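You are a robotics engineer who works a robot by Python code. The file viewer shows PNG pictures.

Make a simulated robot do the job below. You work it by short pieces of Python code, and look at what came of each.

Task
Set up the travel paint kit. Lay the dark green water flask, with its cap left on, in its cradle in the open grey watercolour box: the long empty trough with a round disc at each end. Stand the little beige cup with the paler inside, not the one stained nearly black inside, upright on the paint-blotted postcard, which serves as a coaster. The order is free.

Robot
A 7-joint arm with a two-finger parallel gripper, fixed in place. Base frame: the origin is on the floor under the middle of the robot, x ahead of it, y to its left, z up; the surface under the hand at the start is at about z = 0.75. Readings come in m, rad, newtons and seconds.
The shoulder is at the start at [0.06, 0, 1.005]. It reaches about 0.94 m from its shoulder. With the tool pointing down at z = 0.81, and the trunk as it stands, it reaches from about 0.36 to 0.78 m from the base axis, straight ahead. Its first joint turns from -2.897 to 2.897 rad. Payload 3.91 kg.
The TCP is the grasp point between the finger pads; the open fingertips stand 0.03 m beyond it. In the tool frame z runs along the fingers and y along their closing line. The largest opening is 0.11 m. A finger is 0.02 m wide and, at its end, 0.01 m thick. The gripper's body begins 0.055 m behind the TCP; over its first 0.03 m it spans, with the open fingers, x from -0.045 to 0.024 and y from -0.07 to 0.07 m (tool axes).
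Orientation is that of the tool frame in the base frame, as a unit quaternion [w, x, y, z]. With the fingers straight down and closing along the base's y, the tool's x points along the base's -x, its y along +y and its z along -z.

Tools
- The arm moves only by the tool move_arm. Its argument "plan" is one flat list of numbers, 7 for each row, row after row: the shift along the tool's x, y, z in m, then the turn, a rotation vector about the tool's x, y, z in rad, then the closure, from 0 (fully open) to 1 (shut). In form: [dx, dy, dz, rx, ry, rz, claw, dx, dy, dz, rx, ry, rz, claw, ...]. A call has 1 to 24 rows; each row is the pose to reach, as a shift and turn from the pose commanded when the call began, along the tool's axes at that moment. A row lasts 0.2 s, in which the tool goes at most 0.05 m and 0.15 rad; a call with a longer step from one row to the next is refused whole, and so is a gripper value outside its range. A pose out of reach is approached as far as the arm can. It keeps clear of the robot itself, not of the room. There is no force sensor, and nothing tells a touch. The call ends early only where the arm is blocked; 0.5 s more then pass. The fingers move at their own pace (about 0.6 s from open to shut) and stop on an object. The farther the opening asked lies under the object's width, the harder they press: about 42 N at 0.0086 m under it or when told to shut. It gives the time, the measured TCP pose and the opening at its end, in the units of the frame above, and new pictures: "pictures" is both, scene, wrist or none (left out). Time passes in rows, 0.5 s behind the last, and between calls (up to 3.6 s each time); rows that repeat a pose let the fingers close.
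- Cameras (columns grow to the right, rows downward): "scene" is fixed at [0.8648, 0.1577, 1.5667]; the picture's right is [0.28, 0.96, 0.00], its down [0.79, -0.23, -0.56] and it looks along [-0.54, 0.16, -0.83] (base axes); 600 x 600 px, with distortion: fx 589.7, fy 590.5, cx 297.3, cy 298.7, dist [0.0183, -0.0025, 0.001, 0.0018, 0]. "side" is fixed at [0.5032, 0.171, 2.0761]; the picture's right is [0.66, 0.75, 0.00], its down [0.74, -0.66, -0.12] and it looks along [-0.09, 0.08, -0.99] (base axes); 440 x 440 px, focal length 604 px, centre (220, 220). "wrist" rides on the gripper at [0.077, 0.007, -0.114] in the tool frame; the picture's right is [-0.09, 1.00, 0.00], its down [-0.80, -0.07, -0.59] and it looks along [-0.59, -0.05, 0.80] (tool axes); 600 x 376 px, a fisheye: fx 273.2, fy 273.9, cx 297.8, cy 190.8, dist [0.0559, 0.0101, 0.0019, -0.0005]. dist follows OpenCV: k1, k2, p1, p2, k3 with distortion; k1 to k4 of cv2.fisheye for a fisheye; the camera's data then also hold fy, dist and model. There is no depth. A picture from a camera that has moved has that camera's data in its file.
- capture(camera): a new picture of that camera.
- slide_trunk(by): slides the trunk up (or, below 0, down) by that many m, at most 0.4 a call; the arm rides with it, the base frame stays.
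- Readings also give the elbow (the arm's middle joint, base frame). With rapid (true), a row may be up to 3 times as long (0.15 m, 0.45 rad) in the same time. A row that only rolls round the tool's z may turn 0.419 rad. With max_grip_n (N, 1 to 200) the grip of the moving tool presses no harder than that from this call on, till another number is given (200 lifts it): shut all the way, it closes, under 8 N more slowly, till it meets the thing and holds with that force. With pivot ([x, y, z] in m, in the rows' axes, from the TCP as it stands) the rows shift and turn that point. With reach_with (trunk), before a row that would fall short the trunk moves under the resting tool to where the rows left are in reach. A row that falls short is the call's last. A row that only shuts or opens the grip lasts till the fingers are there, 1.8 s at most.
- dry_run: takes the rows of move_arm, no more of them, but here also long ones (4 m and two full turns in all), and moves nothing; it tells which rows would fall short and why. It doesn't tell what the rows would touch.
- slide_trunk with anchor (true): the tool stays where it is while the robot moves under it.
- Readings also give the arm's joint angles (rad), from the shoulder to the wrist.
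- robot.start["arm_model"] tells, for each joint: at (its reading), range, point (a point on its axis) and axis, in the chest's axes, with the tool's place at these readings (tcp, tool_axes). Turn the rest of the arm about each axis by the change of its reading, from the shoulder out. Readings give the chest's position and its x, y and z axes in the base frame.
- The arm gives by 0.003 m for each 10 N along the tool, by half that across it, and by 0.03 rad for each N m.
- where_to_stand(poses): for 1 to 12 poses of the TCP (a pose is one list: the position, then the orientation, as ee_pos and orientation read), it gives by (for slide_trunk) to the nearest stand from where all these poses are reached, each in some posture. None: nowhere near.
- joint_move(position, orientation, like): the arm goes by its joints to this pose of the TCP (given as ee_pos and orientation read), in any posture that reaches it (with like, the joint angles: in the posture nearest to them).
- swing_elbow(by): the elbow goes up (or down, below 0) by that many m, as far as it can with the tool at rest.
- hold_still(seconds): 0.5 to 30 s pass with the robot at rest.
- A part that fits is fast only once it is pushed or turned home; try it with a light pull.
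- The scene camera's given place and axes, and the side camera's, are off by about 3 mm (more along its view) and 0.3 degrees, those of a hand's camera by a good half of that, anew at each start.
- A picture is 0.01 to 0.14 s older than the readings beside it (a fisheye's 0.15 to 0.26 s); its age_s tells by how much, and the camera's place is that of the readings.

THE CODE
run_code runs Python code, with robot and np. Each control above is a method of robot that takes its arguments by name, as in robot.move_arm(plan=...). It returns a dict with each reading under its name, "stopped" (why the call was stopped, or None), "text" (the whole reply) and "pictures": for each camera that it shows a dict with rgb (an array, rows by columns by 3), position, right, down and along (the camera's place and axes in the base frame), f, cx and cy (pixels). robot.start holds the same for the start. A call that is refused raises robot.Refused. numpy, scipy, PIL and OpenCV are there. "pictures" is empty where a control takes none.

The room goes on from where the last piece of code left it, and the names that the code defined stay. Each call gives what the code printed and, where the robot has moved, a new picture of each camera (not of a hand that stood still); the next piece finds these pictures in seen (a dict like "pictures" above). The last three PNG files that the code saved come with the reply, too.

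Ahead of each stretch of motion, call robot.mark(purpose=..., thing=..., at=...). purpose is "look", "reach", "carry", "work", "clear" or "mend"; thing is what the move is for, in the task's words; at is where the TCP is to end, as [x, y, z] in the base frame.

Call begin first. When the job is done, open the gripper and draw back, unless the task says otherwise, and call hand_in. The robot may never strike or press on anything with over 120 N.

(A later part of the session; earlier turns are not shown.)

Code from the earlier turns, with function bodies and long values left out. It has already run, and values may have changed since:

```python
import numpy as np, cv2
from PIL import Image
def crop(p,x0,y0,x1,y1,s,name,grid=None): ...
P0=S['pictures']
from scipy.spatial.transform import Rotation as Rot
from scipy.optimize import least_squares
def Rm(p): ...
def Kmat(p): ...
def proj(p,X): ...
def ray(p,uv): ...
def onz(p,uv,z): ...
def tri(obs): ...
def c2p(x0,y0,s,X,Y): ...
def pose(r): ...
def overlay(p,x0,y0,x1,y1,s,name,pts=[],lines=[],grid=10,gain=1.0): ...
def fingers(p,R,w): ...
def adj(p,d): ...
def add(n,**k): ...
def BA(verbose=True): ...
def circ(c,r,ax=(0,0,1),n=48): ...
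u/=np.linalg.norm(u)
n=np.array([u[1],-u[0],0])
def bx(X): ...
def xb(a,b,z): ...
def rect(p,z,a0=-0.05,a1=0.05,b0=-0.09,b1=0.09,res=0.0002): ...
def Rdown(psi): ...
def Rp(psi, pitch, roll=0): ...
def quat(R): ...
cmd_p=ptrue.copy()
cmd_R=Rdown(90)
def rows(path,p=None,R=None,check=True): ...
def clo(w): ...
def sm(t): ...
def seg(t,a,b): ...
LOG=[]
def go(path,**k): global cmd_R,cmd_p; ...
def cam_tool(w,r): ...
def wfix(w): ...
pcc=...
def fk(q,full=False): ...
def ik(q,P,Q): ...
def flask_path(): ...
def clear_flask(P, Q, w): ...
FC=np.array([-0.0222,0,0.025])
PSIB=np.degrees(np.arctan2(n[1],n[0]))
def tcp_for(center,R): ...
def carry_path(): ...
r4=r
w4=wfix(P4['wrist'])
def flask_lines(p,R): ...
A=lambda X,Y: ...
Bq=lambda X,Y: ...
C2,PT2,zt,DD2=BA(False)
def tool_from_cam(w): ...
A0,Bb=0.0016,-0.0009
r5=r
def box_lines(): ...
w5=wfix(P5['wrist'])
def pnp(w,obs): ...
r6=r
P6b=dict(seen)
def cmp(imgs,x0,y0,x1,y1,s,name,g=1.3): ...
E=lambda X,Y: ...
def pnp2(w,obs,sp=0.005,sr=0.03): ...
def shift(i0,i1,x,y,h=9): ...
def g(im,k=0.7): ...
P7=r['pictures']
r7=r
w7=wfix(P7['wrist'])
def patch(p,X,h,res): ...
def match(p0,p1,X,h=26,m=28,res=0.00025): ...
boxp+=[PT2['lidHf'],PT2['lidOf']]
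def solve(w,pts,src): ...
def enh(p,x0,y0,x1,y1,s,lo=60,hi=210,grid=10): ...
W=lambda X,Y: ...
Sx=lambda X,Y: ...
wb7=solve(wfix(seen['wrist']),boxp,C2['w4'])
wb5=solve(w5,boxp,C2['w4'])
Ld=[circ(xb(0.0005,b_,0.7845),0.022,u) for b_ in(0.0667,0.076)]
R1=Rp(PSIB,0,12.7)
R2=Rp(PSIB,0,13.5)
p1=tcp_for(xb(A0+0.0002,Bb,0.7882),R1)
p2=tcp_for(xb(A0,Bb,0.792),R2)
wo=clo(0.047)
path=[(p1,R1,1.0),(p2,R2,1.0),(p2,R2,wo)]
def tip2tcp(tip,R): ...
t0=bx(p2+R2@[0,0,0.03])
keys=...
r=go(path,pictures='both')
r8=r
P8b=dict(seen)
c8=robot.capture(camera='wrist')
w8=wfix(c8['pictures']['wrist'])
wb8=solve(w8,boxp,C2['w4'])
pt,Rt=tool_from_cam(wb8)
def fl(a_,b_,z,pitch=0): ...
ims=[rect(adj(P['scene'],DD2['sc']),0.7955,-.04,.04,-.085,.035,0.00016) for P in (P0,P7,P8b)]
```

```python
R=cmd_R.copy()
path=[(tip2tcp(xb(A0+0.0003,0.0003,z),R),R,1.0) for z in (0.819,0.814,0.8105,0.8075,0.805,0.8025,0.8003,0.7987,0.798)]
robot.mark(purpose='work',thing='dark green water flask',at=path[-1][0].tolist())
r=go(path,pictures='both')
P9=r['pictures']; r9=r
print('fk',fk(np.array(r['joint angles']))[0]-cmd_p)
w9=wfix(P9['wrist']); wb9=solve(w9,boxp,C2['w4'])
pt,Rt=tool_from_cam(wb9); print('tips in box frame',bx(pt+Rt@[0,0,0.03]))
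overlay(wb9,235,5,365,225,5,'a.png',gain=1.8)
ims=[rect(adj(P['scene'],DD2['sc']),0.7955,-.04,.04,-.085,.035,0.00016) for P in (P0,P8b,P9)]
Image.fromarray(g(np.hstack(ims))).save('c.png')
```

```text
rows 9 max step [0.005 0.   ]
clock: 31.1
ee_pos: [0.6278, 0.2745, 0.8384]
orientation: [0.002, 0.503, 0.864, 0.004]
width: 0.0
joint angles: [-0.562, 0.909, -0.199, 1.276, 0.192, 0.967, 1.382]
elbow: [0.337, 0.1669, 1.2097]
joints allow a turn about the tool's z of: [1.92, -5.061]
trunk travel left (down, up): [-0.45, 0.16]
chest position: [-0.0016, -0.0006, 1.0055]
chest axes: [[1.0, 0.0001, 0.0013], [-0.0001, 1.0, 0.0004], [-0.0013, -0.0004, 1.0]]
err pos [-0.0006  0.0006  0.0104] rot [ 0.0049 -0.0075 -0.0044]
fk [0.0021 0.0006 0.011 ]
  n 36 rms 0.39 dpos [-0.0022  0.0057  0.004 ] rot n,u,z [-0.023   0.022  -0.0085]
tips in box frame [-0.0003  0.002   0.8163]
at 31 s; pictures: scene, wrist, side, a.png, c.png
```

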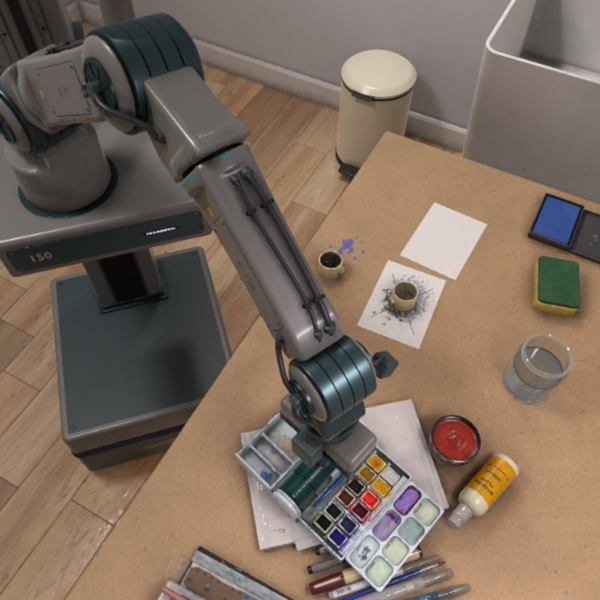

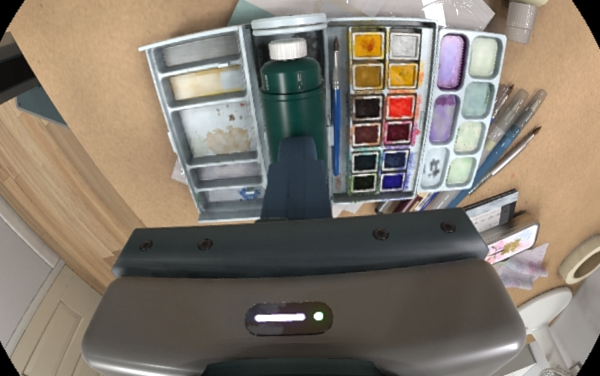

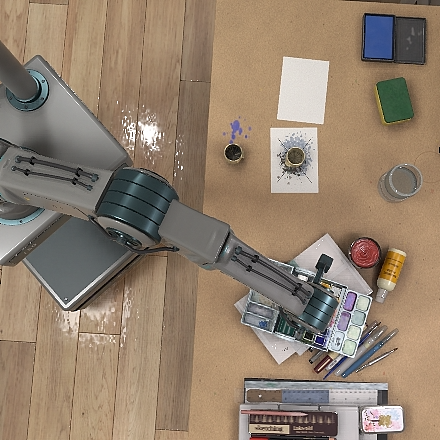

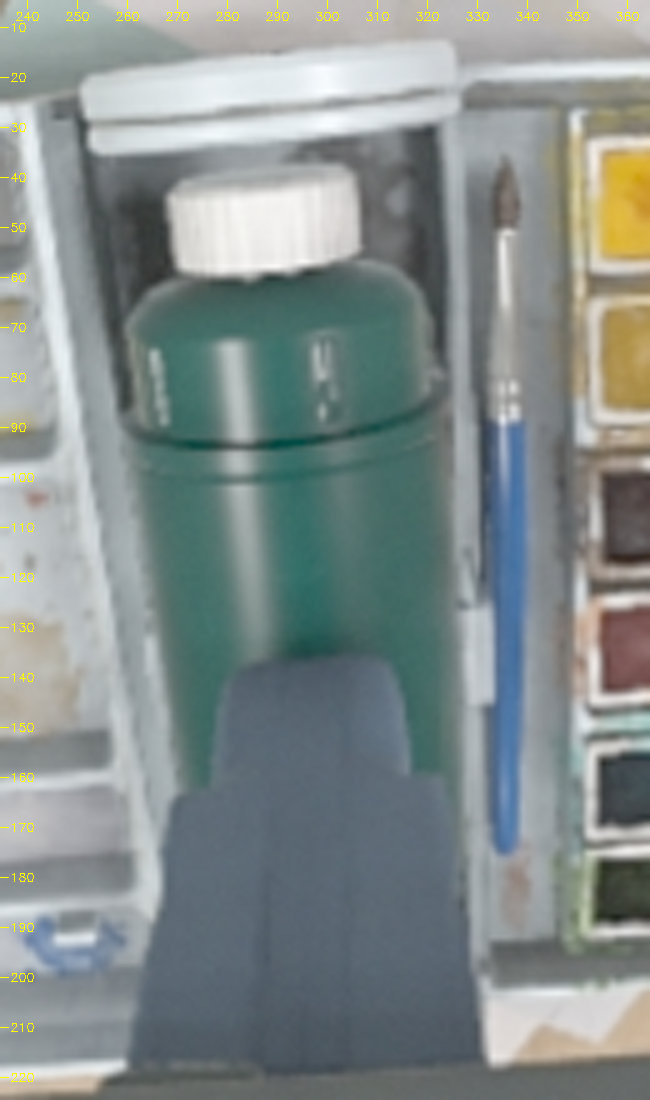

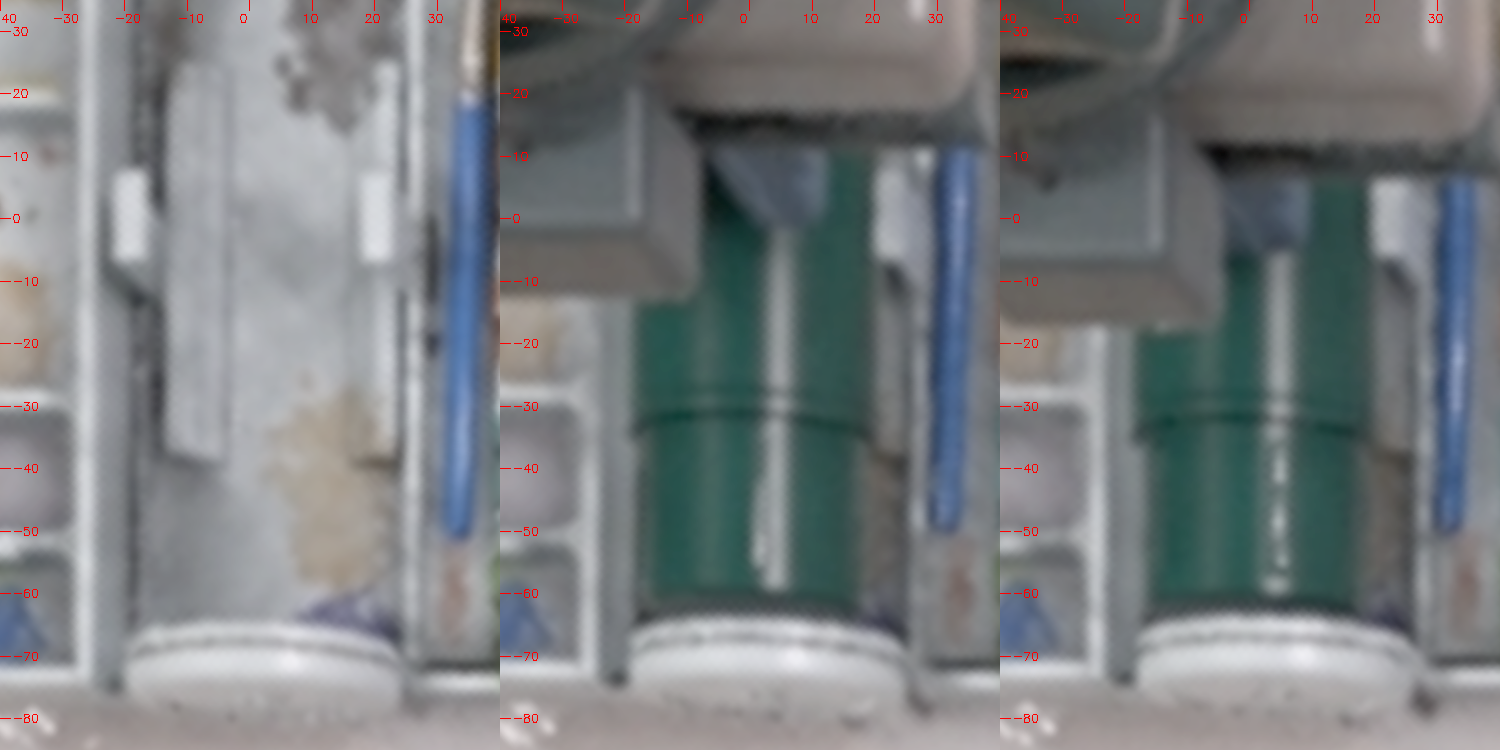

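```python
P9b=dict(seen); w9=wfix(P9b['wrist'])
# joint adjustment of box features over all close views, in the box's own frame
feat=[xb(a_,b_,0.776) for a_ in (0.050,0.062,0.075,0.086) for b_ in (0.056,0.045,0.034,0.022,0.010,-0.001,-0.012,-0.034,-0.055)]
feat+=[xb(a_,b_,0.778) for a_,b_ in [(0.104,0.06),(0.123,0.06),(0.146,0.06),(0.125,0.035),(0.146,0.033),(0.104,0.022),(0.123,0.022),(0.146,0.002),(0.125,0.0),(0.104,-0.02),(0.125,-0.025)]]
feat+=[PT2['lidHf'],PT2['lidOf'],PT2['liddot'],PT2['lidred'],xb(-0.055,-0.058,0.767),xb(-0.06,-0.005,0.767),xb(-0.045,0.051,0.785),xb(-0.088,0.05,0.783),xb(-0.088,0.025,0.783)]
views={'w4':C2['w4'],'w5':wb5,'w6':solve(wfix(P6b['wrist']),boxp,C2['w4']),'w7':wb7,'w8':wb8,'w9':solve(w9,boxp,C2['w4']),'sc':C2['sc']}
ref=views['w8']; ob=[]
for j,X in enumerate(feat):
    for k,w in views.items():
        if k=='w8': ob.append((k,j,proj(w,X)[0])); continue
        uv,v=match(ref,w,X,h=24,m=12)
        if v>0.88: ob.append((k,j,uv))
vk=[k for k in views if k!='sc']; F0=np.array(feat)
def unp(v): return {**{k:adj(views[k],v[6*i:6*i+6]) for i,k in enumerate(vk)},'sc':views['sc']},F0+v[6*len(vk):].reshape(-1,3)
idx={k:([o[1] for o in ob if o[0]==k],np.array([o[2] for o in ob if o[0]==k])) for k in views}
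def rs(v):
    Cc,F=unp(v); out=[((proj(Cc[k],F[idx[k][0]])-idx[k][1])/0.25).ravel() for k in views]
    out+=[v[:3]/0.0003,v[3:6]/0.001,v[6:6*len(vk)]/0.05,v[6*len(vk):]/0.004]
    return np.concatenate(out)
o=least_squares(rs,np.zeros(6*len(vk)+F0.size),x_scale=0.001,loss='soft_l1',max_nfev=30)
CV,FV=unp(o.x)
print({k:len(idx[k][0]) for k in idx},'rms',np.sqrt(np.median(o.fun[:2*len(ob)]**2))*0.25)
print('pans z',np.round(FV[:36,2].mean(),4),'tray z',np.round(FV[36:47,2],4),'lid',np.round([bx(x) for x in FV[47:]],4))
for k,raw in (('w5',w5),('w6',wfix(P6b['wrist'])),('w7',w7),('w8',w8),('w9',w9)):
    pt,Rt=tool_from_cam(CV[k]); p_,R_=tool_from_cam(raw); rv=Rot.from_matrix(Rt@R_.T).as_rotvec()
    print(k,'FC',bx(pt+Rt@FC),'tips',bx(pt+Rt@[0,0,.03]),'box-vs-world dz',round((pt-p_)[2],4),'rot',np.round([rv@n,rv@u,rv[2]],4))
ims=[rect(CV[k],0.796,-.04,.04,-.035,.085,0.00016) for k in ('w4','w8','w9')]
Image.fromarray(g(np.hstack(ims),0.8)).save('a.png')
Image.fromarray(np.hstack([enh(CV[k],250,105,350,165,9,40,210) for k in ('w8','w9')])).save('b.png')
```

```text
n 33 rms 0.14 dpos [0.0011 0.0007 0.0008] rot n,u,z [-0.0028  0.0154  0.0024]
  n 36 rms 0.39 dpos [-0.0021  0.0058  0.004 ] rot n,u,z [-0.0232  0.0225 -0.0087]
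{'w4': 41, 'w5': 34, 'w6': 29, 'w7': 33, 'w8': 56, 'w9': 53, 'sc': 24} rms 0.10644854758140751
pans z 0.7761 tray z [0.777  0.7781 0.7769 0.7779 0.7785 0.778  0.7784 0.7791 0.7783 0.7793 0.7785] lid [[-0.0265  0.0731  0.7884]
 [-0.0928  0.073   0.786 ]
 [-0.0476  0.0106  0.7683]
 [-0.0377  0.0195  0.7685]
 [-0.0539 -0.0564  0.7679]
 [-0.0583 -0.0034  0.7685]
 [-0.0444  0.0515  0.7837]
 [-0.0894  0.0498  0.7772]
 [-0.0896  0.0241  0.7768]]
w5 FC [0.0007 0.0005 0.8041] tips [-0.0003  0.0227  0.7989] box-vs-world dz 0.0015 rot [-0.0092  0.0023 -0.0014]
w6 FC [-0.0006 -0.0001  0.7934] tips [-0.0018  0.0221  0.7885] box-vs-world dz 0.001 rot [-0.0008  0.0129  0.0049]
w7 FC [0.     0.     0.7927] tips [-0.0012  0.0222  0.7879] box-vs-world dz 0.0007 rot [0.0004 0.0422 0.003 ]
w8 FC [-0.0003 -0.0205  0.8303] tips [-0.0004  0.0016  0.8249] box-vs-world dz 0.0012 rot [-0.0132  0.018   0.0046]
w9 FC [-0.     -0.0208  0.8203] tips [0.0001 0.0013 0.8148] box-vs-world dz 0.0045 rot [-0.0237  0.0148 -0.0047]
at 31 s; pictures: a.png, b.png
```

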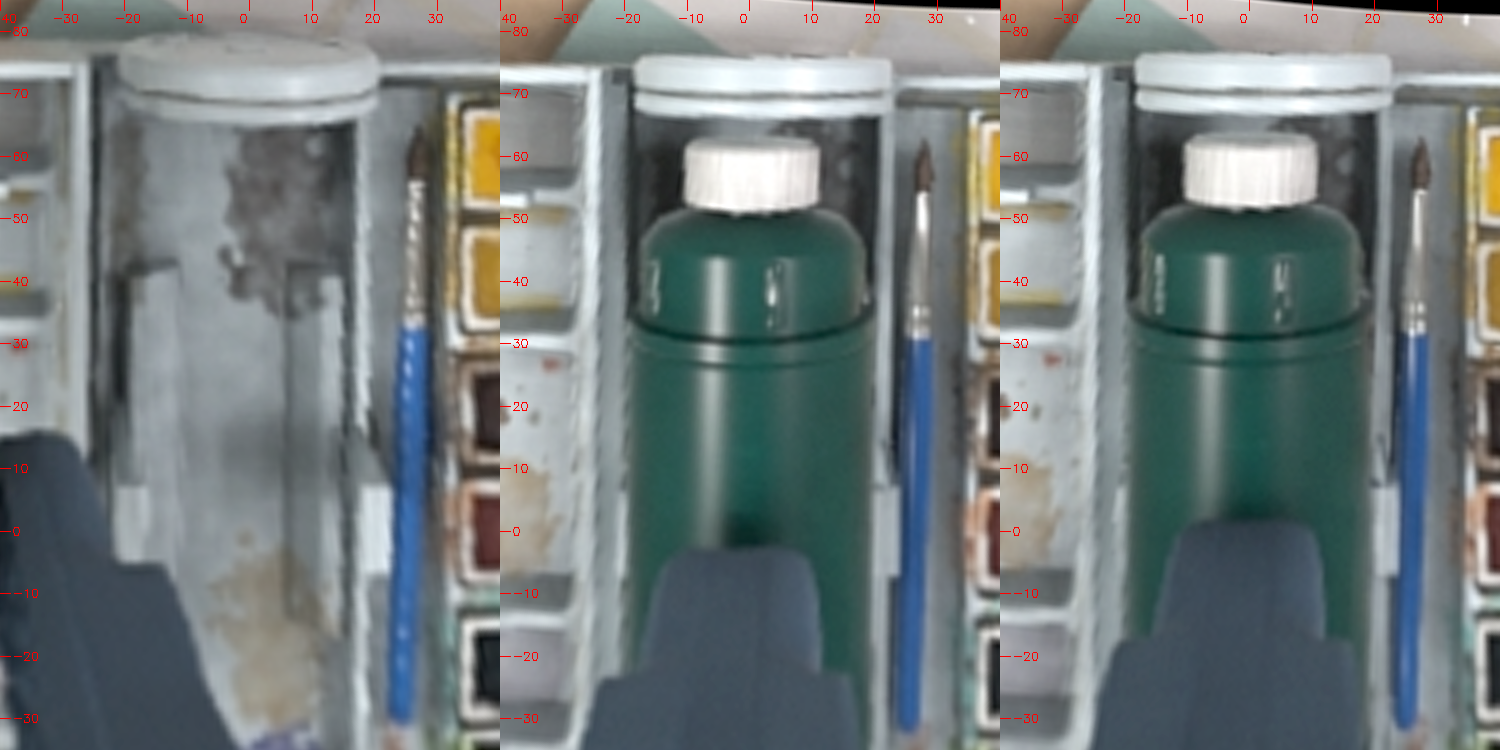

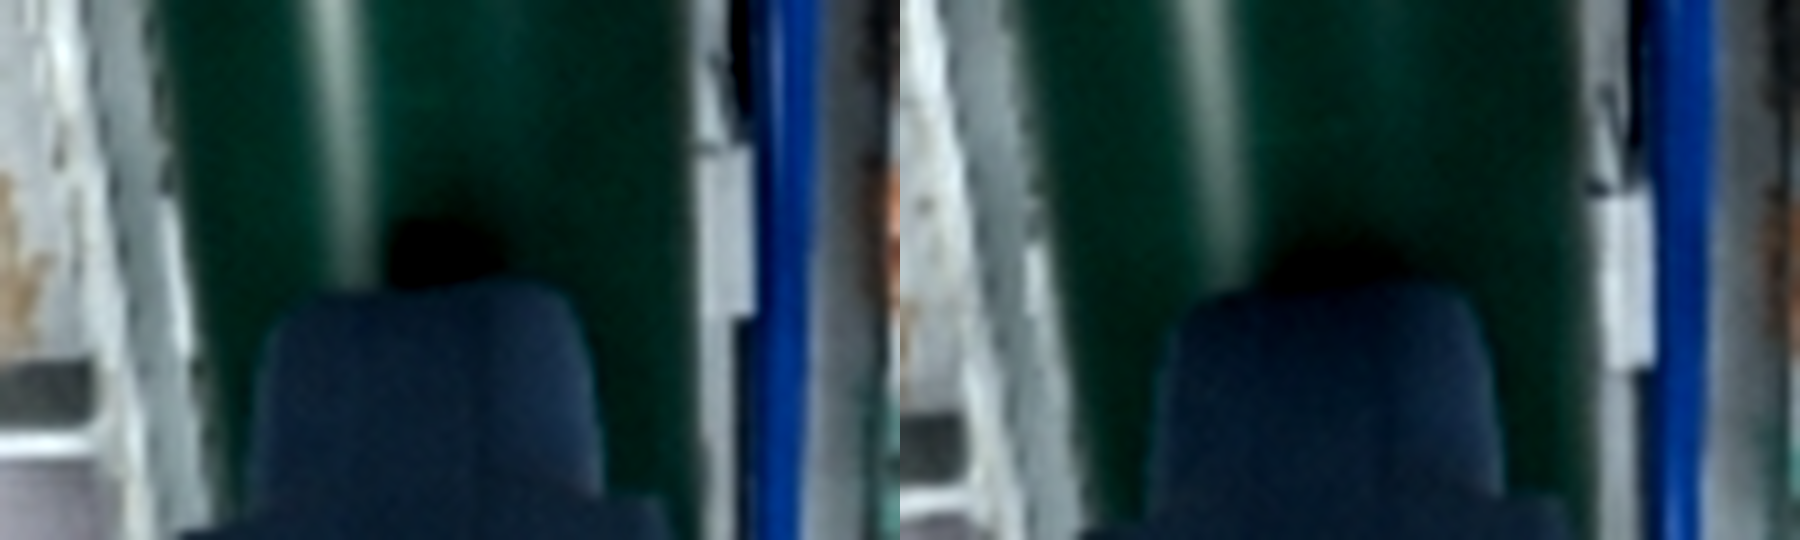

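```python
def lk(pa,pb,zfun,mask):
    # track fixed background features from pa to pb, predicted through their planes
    ga=cv2.cvtColor(pa['rgb'],cv2.COLOR_RGB2GRAY); gb=cv2.cvtColor(pb['rgb'],cv2.COLOR_RGB2GRAY)
    f=cv2.goodFeaturesToTrack(ga,200,0.004,6,mask=mask).reshape(-1,2)
    X=np.array([zfun(pa,p) for p in f]); init=proj(pb,X).astype(np.float32)
    out,st,e=cv2.calcOpticalFlowPyrLK(ga,gb,f.reshape(-1,1,2),init.reshape(-1,1,2).copy(),winSize=(13,13),maxLevel=1,flags=cv2.OPTFLOW_USE_INITIAL_FLOW)
    ok=st.ravel()==1; return X[ok],out.reshape(-1,2)[ok]
def zf(p,uv):
    X=onz(p,uv,0.751); e0=np.array([-0.0086,0.6226]); e1=np.array([0.6703,-0.1326]); d_=e1-e0
    if d_[0]*(X[1]-e0[1])-d_[1]*(X[0]-e0[0])<0: return onz(p,uv,0.0)
    B=bx(X); return onz(p,uv,0.7595) if (B[1]>0.07 and -0.03<B[0]<0.15) else onz(p,uv,0.756 if B[0]>0.1 else 0.751)
mask=np.zeros((376,600),np.uint8)
cv2.fillPoly(mask,[np.array(x) for x in ([(25,125),(60,100),(110,220),(70,240)],[(100,10),(440,5),(440,45),(150,58)],[(540,140),(590,150),(560,215),(505,240)],[(490,255),(550,250),(560,300),(505,300)])],255)
ref=CV['w5']; pr,Rr=tool_from_cam(ref)
cm={k:[l for l in LOG if l[2] is rr][0] for k,rr in (('w4',r4),('w5',r5),('w6',r6),('w7',r7),('w8',r8),('w9',r9))}
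for k,raw in (('w4',w4),('w5',w5),('w6',wfix(P6b['wrist'])),('w7',w7),('w8',w8),('w9',w9)):
    cp,cR,rr=cm[k]; f=lambda R:np.round(np.array([n,u,[0,0,1]])@Rot.from_matrix(R@cR.T).as_rotvec(),4)
    print(k,'tool pitch/roll/yaw vs command: reading',f(pose(rr)[1]),'camera reading',f(tool_from_cam(raw)[1]),'joints',f(fk(np.array(rr['joint angles']))[1]),'in box',f(tool_from_cam(CV[k])[1]))
    if k in('w6','w7'):
        X,uv=lk(ref,raw,zf,mask)
        o=least_squares(lambda d:np.r_[((proj(adj(raw,d),X)-uv)/0.3).ravel(),d[:3]/0.003,d[3:]/0.02],np.zeros(6),x_scale=0.001,loss='cauchy')
        ws=adj(raw,o.x); ps,Rs=tool_from_cam(ws); pb,Rb=tool_from_cam(CV[k])
        print('    by background',f(Rs),'n',len(X),'med',np.median(np.abs(proj(ws,X)-uv)).round(2),'FC world',bx(ps+Rs@FC),'FC box',bx(pb+Rb@FC))
```

```text
w4 tool pitch/roll/yaw vs command: reading [ 0.0016  0.0023 -0.0013] camera reading [-0.0007 -0.0015  0.0002] joints [0.002  0.0007 0.0003] in box [-0.0001 -0.0005  0.0001]
w5 tool pitch/roll/yaw vs command: reading [-0.0031 -0.0004 -0.0011] camera reading [-0.0016 -0.0029 -0.002 ] joints [-0.0003  0.0005 -0.0026] in box [-0.0108 -0.0005 -0.0034]
w6 tool pitch/roll/yaw vs command: reading [-0.0003  0.0107 -0.0024] camera reading [ 0.0001  0.0072 -0.0022] joints [ 0.0005  0.0075 -0.0024] in box [-0.0008  0.0201  0.0027]
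    by background [-0.0039  0.0058 -0.0004] n 119 med 0.37 FC world [ 0.0002 -0.0003  0.7936] FC box [-0.0006 -0.0001  0.7934]
w7 tool pitch/roll/yaw vs command: reading [ 0.0002  0.0133 -0.0042] camera reading [-0.0014  0.0104 -0.0033] joints [ 0.0004  0.0126 -0.0029] in box [-0.001   0.0526 -0.0003]
    by background [-0.0056  0.0121 -0.0025] n 120 med 0.36 FC world [-0.0002  0.0002  0.7932] FC box [0.     0.     0.7927]
w8 tool pitch/roll/yaw vs command: reading [ 0.0015  0.0055 -0.0016] camera reading [-0.0015  0.0022 -0.0039] joints [ 0.0017  0.0061 -0.0035] in box [-0.0147  0.0201  0.0007]
w9 tool pitch/roll/yaw vs command: reading [ 0.0005 -0.0089 -0.0044] camera reading [-0.0002 -0.0099 -0.0019] joints [ 0.0007 -0.0081 -0.002 ] in box [-0.024   0.0048 -0.0064]
at 31 s; pictures: none, as the robot has not moved
```

```python
R=cmd_R.copy()
path=[(tip2tcp(xb(A0+0.0003,0.0003,z),R),R,1.0) for z in (0.7965,0.7945,0.7925,0.7912)]
robot.mark(purpose='work',thing='dark green water flask',at=path[-1][0].tolist())
r=go(path,pictures='both')
P10=r['pictures']; r10=r
print('fk',fk(np.array(r['joint angles']))[0]-cmd_p)
def boxcam(w,ref='w9'):
    ob=[]
    w0=solve(w,boxp,C2['w4'])
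    for X in FV:
        uv,v=match(CV[ref],w0,X,h=24,m=12)
        if v>0.85: ob.append((X,uv))
    X=np.array([o[0] for o in ob]); uv=np.array([o[1] for o in ob])
    o=least_squares(lambda d:np.r_[((proj(adj(w0,d),X)-uv)/0.25).ravel(),d/0.05],np.zeros(6),x_scale=0.001,loss='soft_l1')
    return adj(w0,o.x)
CV['w10']=boxcam(wfix(P10['wrist']))
pt,Rt=tool_from_cam(CV['w10']); print('tips in box frame',bx(pt+Rt@[0,0,0.03]))
ims=[rect(CV[k],0.796,-.04,.04,-.035,.085,0.00016) for k in ('w8','w9','w10')]
Image.fromarray(g(np.hstack(ims),0.8)).save('a.png')
ims=[rect(adj(P['scene'],DD2['sc']),0.7955,-.04,.04,-.085,.035,0.00016) for P in (P8b,P9,P10)]
Image.fromarray(g(np.hstack(ims))).save('c.png')
```

```text
rows 4 max step [0.002 0.   ]
clock: 32.4
ee_pos: [0.628, 0.2735, 0.8315]
orientation: [0.001, 0.502, 0.865, 0.003]
width: 0.0
joint angles: [-0.562, 0.922, -0.197, 1.276, 0.194, 0.96, 1.382]
elbow: [0.3406, 0.1658, 1.2057]
joints allow a turn about the tool's z of: [1.92, -5.061]
trunk travel left (down, up): [-0.45, 0.16]
chest position: [-0.0019, -0.0007, 1.0056]
chest axes: [[1.0, -0.0001, 0.0015], [0.0001, 1.0, 0.0005], [-0.0015, -0.0005, 1.0]]
err pos [-0.0004 -0.0004  0.0103] rot [ 0.0042 -0.0047 -0.0016]
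fk [0.001  0.0011 0.0095]
  n 13 rms 0.21 dpos [0.0072 0.0022 0.0011] rot n,u,z [0.0073 0.0041 0.0035]
tips in box frame [0.0098 0.0013 0.806 ]
at 32 s; pictures: scene, wrist, side, a.png, c.png
```

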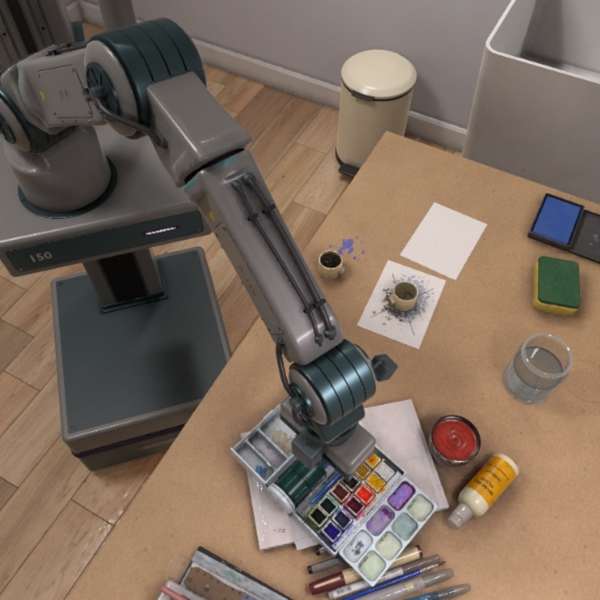

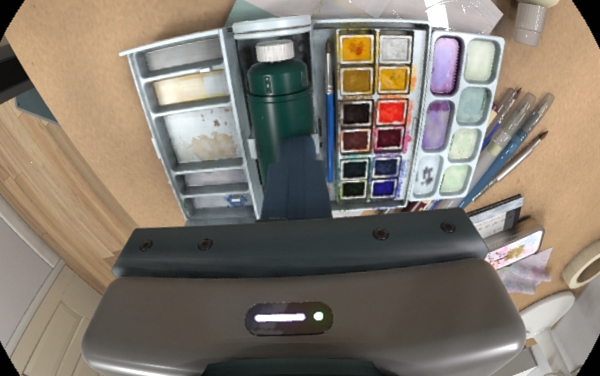

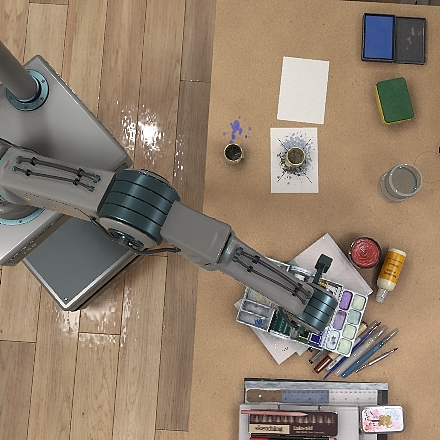

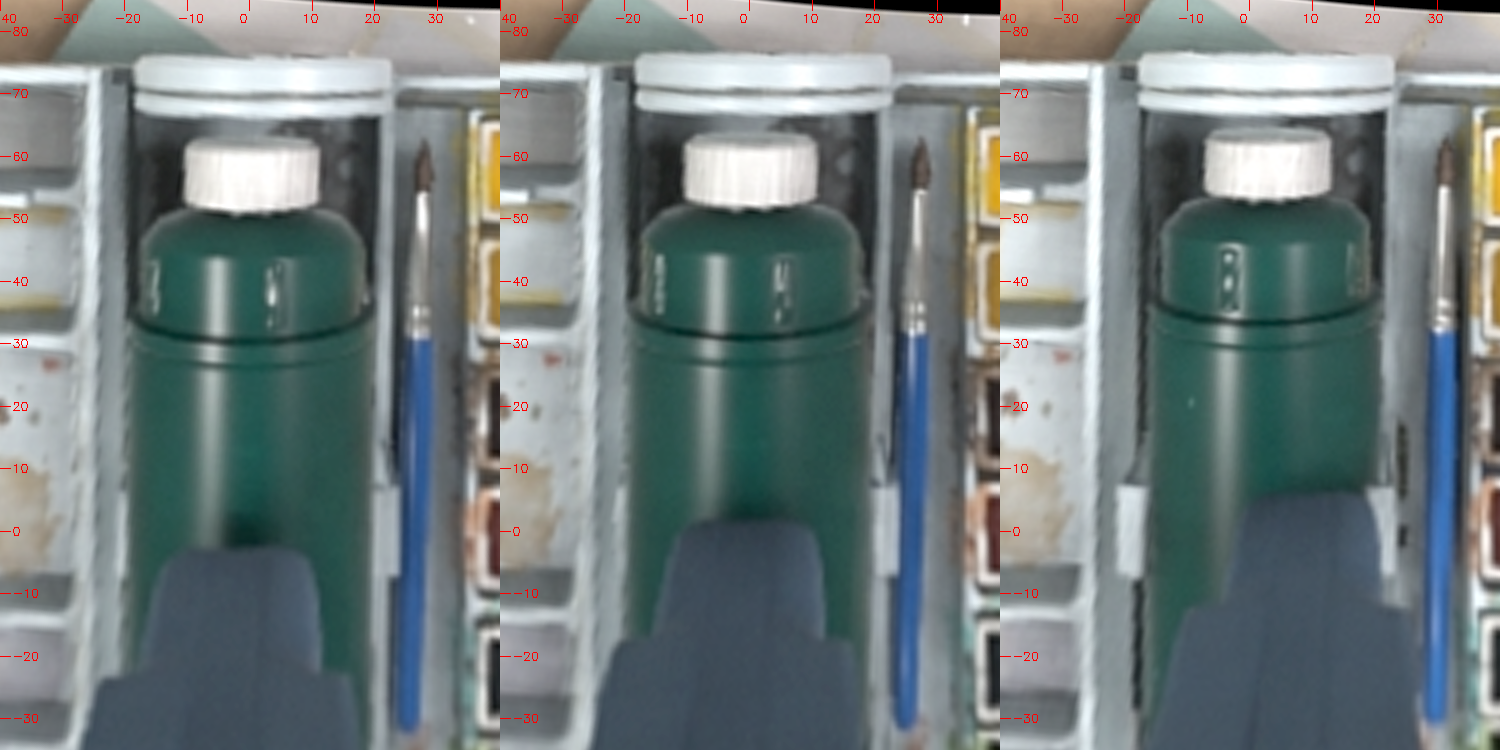

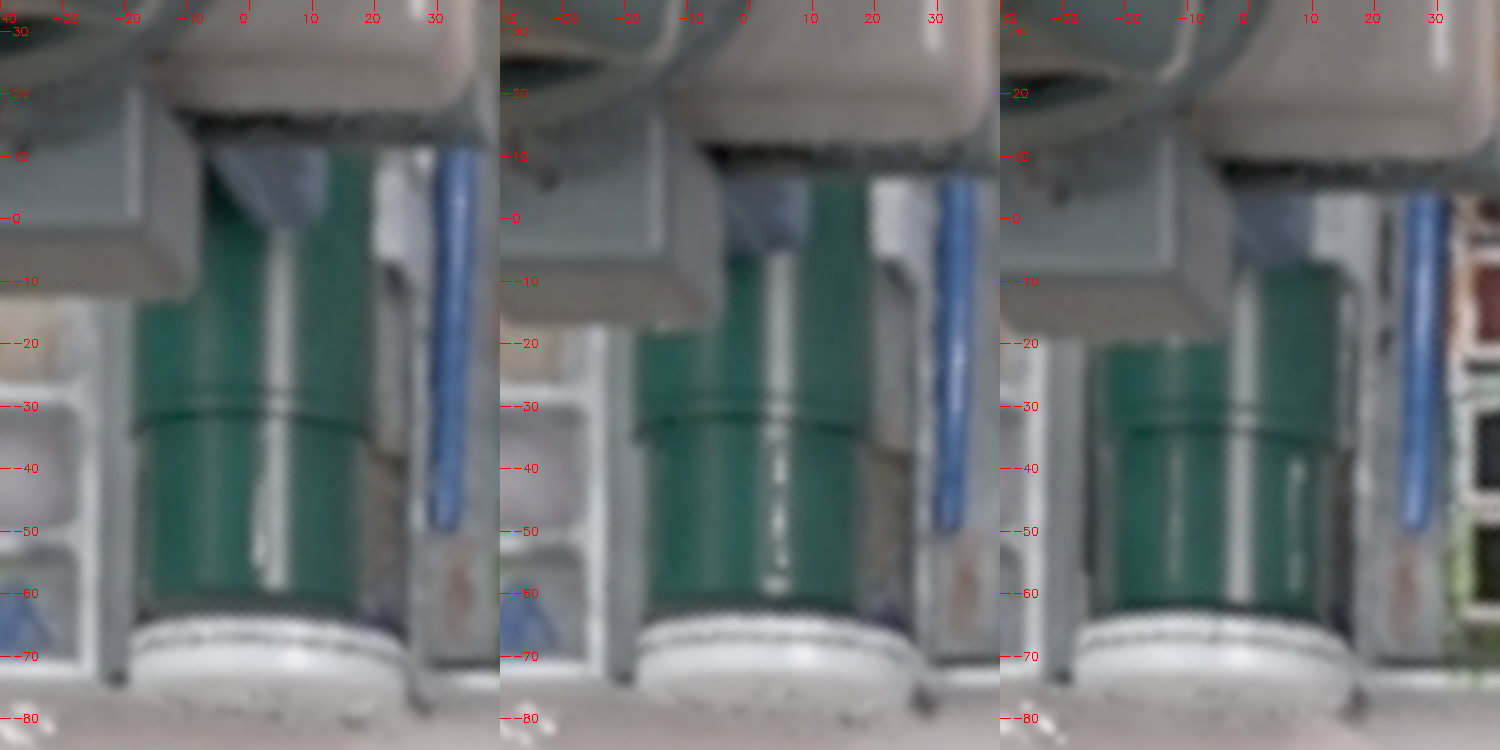

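```python
a=cmd_p.copy(); R=cmd_R.copy()
dz=[0.002,0.006,0.011,0.018,0.030,0.050,0.076,0.104,0.130,0.151,0.165,0.170]
path=[]
for z in dz:
    s=seg(z,0.025,0.19)
    path.append((a+np.array([-0.045*s,-0.01*s,z]),R,1.0 if z<0.045 else 0.0))
robot.mark(purpose='clear',thing='dark green water flask',at=path[-1][0].tolist())
r=go(path,pictures='both',max_grip_n=200)
```

```text
rows 12 max step [0.0301 0.    ]
clock: 35.1
ee_pos: [0.5854, 0.2636, 0.992]
orientation: [0.0, 0.503, 0.864, 0.0]
width: 0.11
joint angles: [-0.613, 0.625, -0.232, 1.346, 0.147, 1.19, 1.421]
elbow: [0.2715, 0.1381, 1.2906]
joints allow a turn about the tool's z of: [2.094, -5.061]
trunk travel left (down, up): [-0.45, 0.16]
chest position: [0.0011, -0.001, 1.0045]
chest axes: [[1.0, 0.0, 0.0], [0.0, 1.0, -0.0002], [0.0, 0.0002, 1.0]]
err pos [ 0.0002 -0.0007  0.0008] rot [ 0.      0.     -0.0044]
at 35 s; pictures: scene, wrist, side
```

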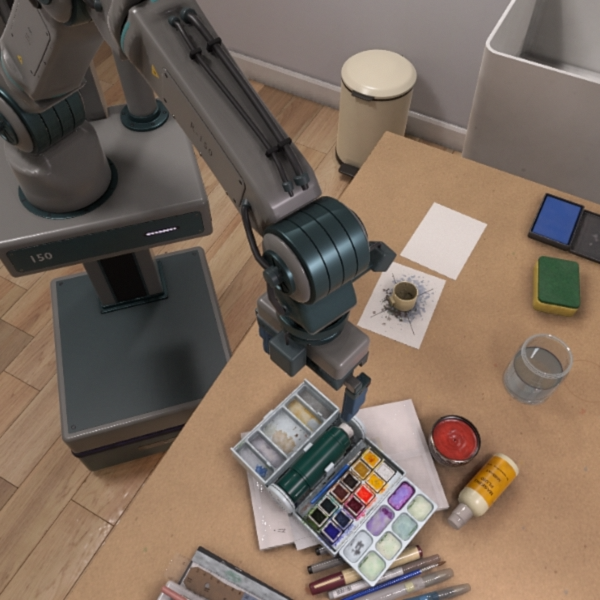

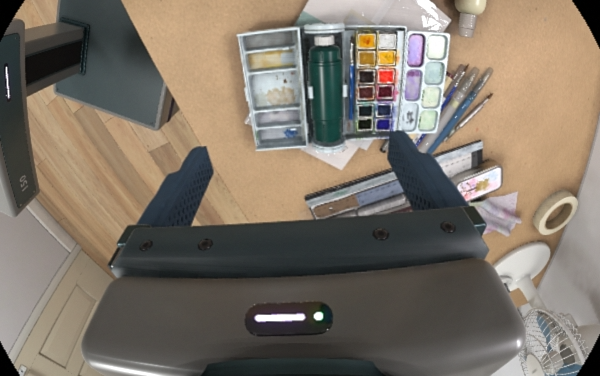

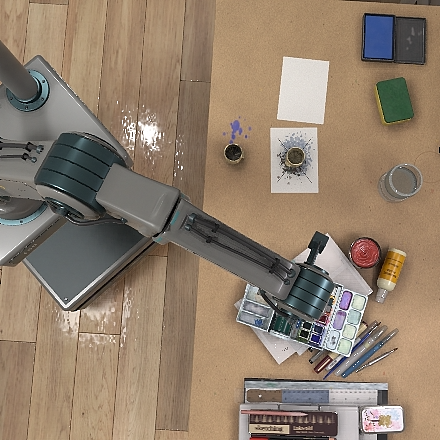

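```python
PF=dict(seen)
cmp([P0['scene']['rgb'],PF['scene']['rgb']],220,370,530,600,3,'a.png')
overlay(PF['wrist'],230,10,460,170,5,'b.png',gain=1.4,grid=0)
overlay(adj(PF['scene'],DD2['sc']),305,200,495,360,5,'c.png',lines=[circ([pcc[0],pcc[1],0.7808],0.0195),circ([pcc[0],pcc[1],0.7505],0.018)],grid=0)
for nm,(x,y) in dict(pen=(315,569),pen2=(440,578),pen3=(320,588),paper=(279,530),darkcup=(322,258),card=(418,343),candle=(455,437)).items():
    print(nm,shift(P0['scene']['rgb'],PF['scene']['rgb'],x,y,7))
print('bottle since its roll',shift(P7['scene']['rgb'],PF['scene']['rgb'],485,485))
```

```text
pen (array([0., 0.]), 0.99)
pen2 (array([0., 0.]), 1.0)
pen3 (array([0., 0.]), 1.0)
paper (array([ 0.125, -0.125]), 0.97)
darkcup (array([2.25, 4.  ]), 0.47)
card (array([0., 0.]), 1.0)
candle (array([0., 0.]), 0.98)
bottle since its roll (array([0., 0.]), 1.0)
at 35 s; pictures: a.png, b.png, c.png
```

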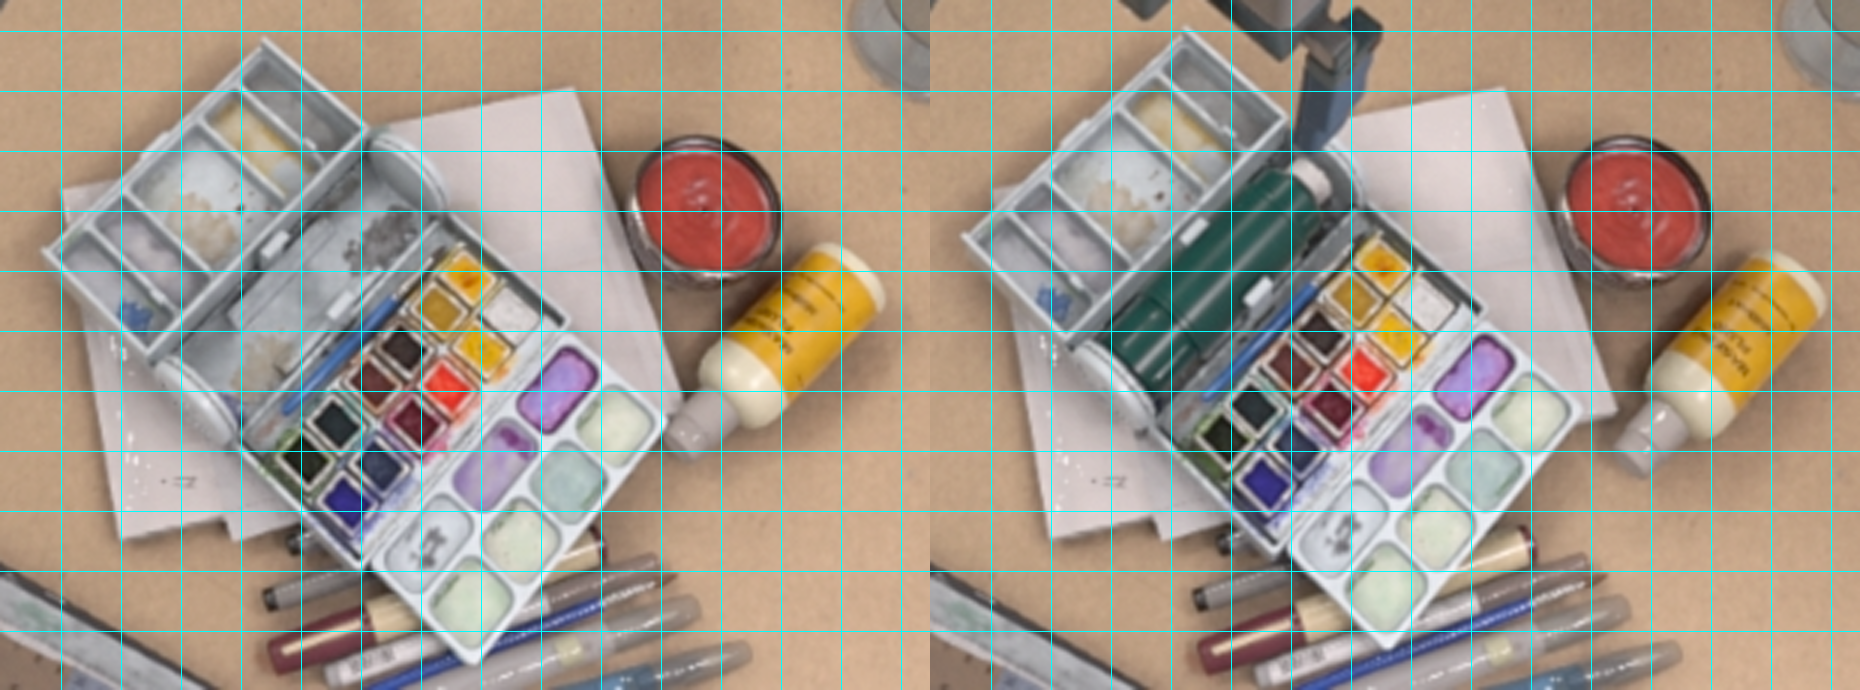

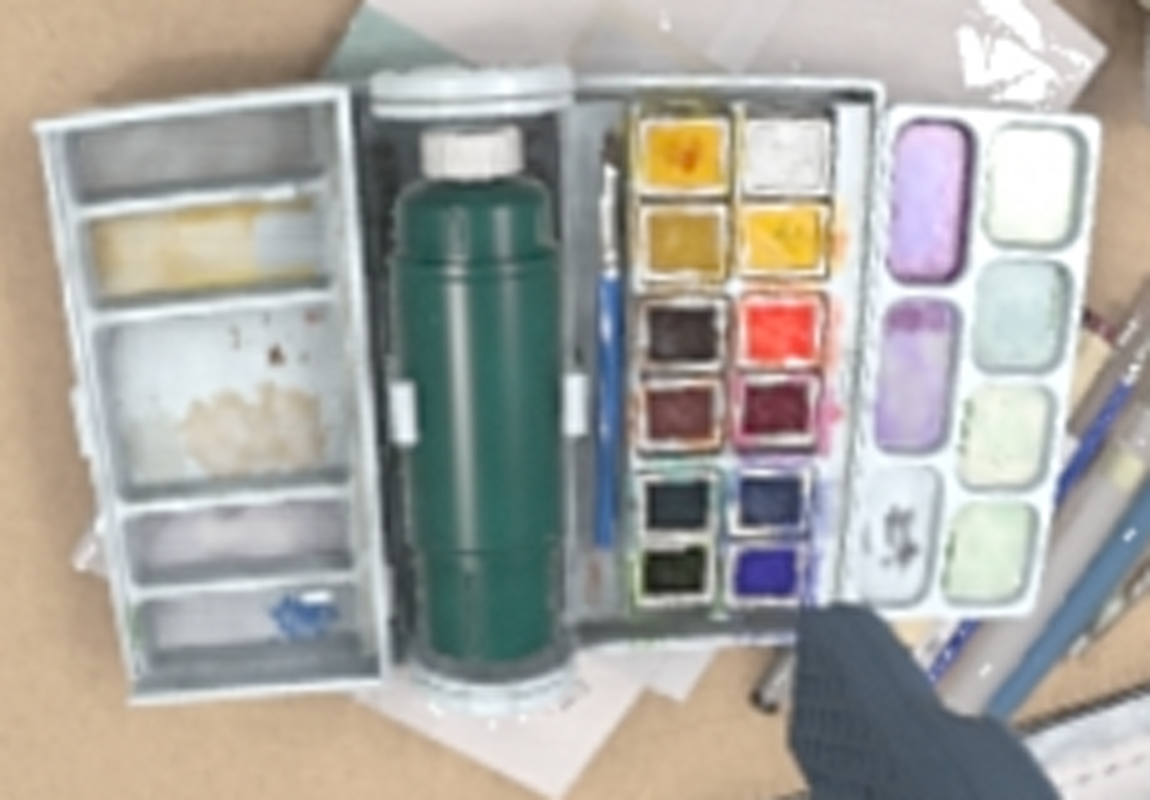

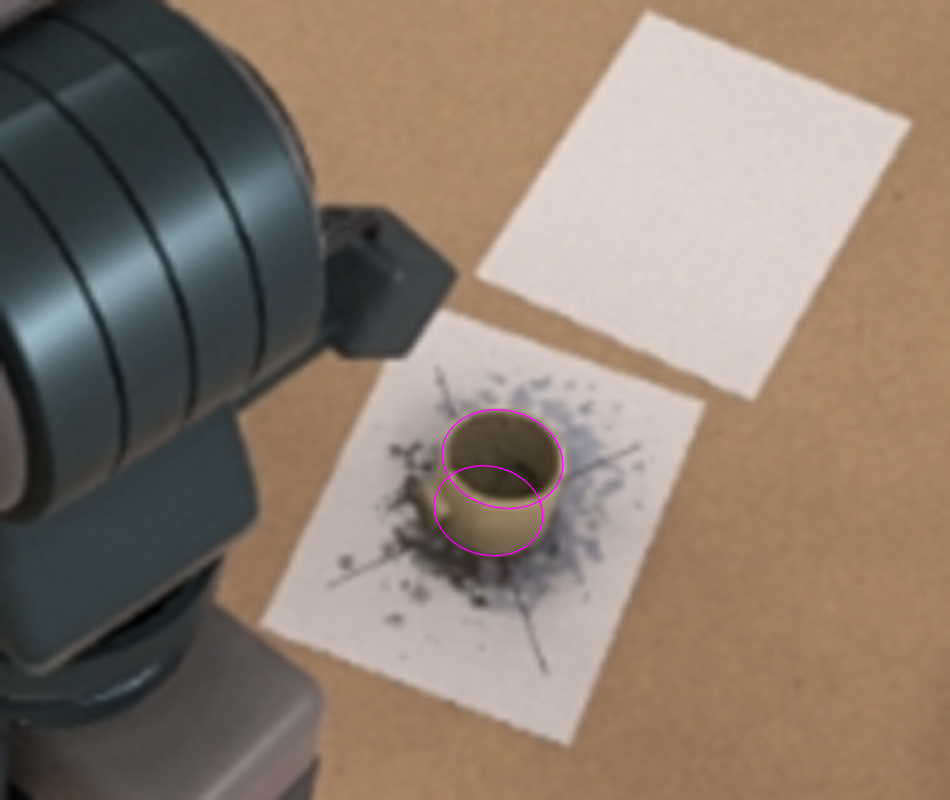

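Request:
hand_in()

```text
Handed in.
```

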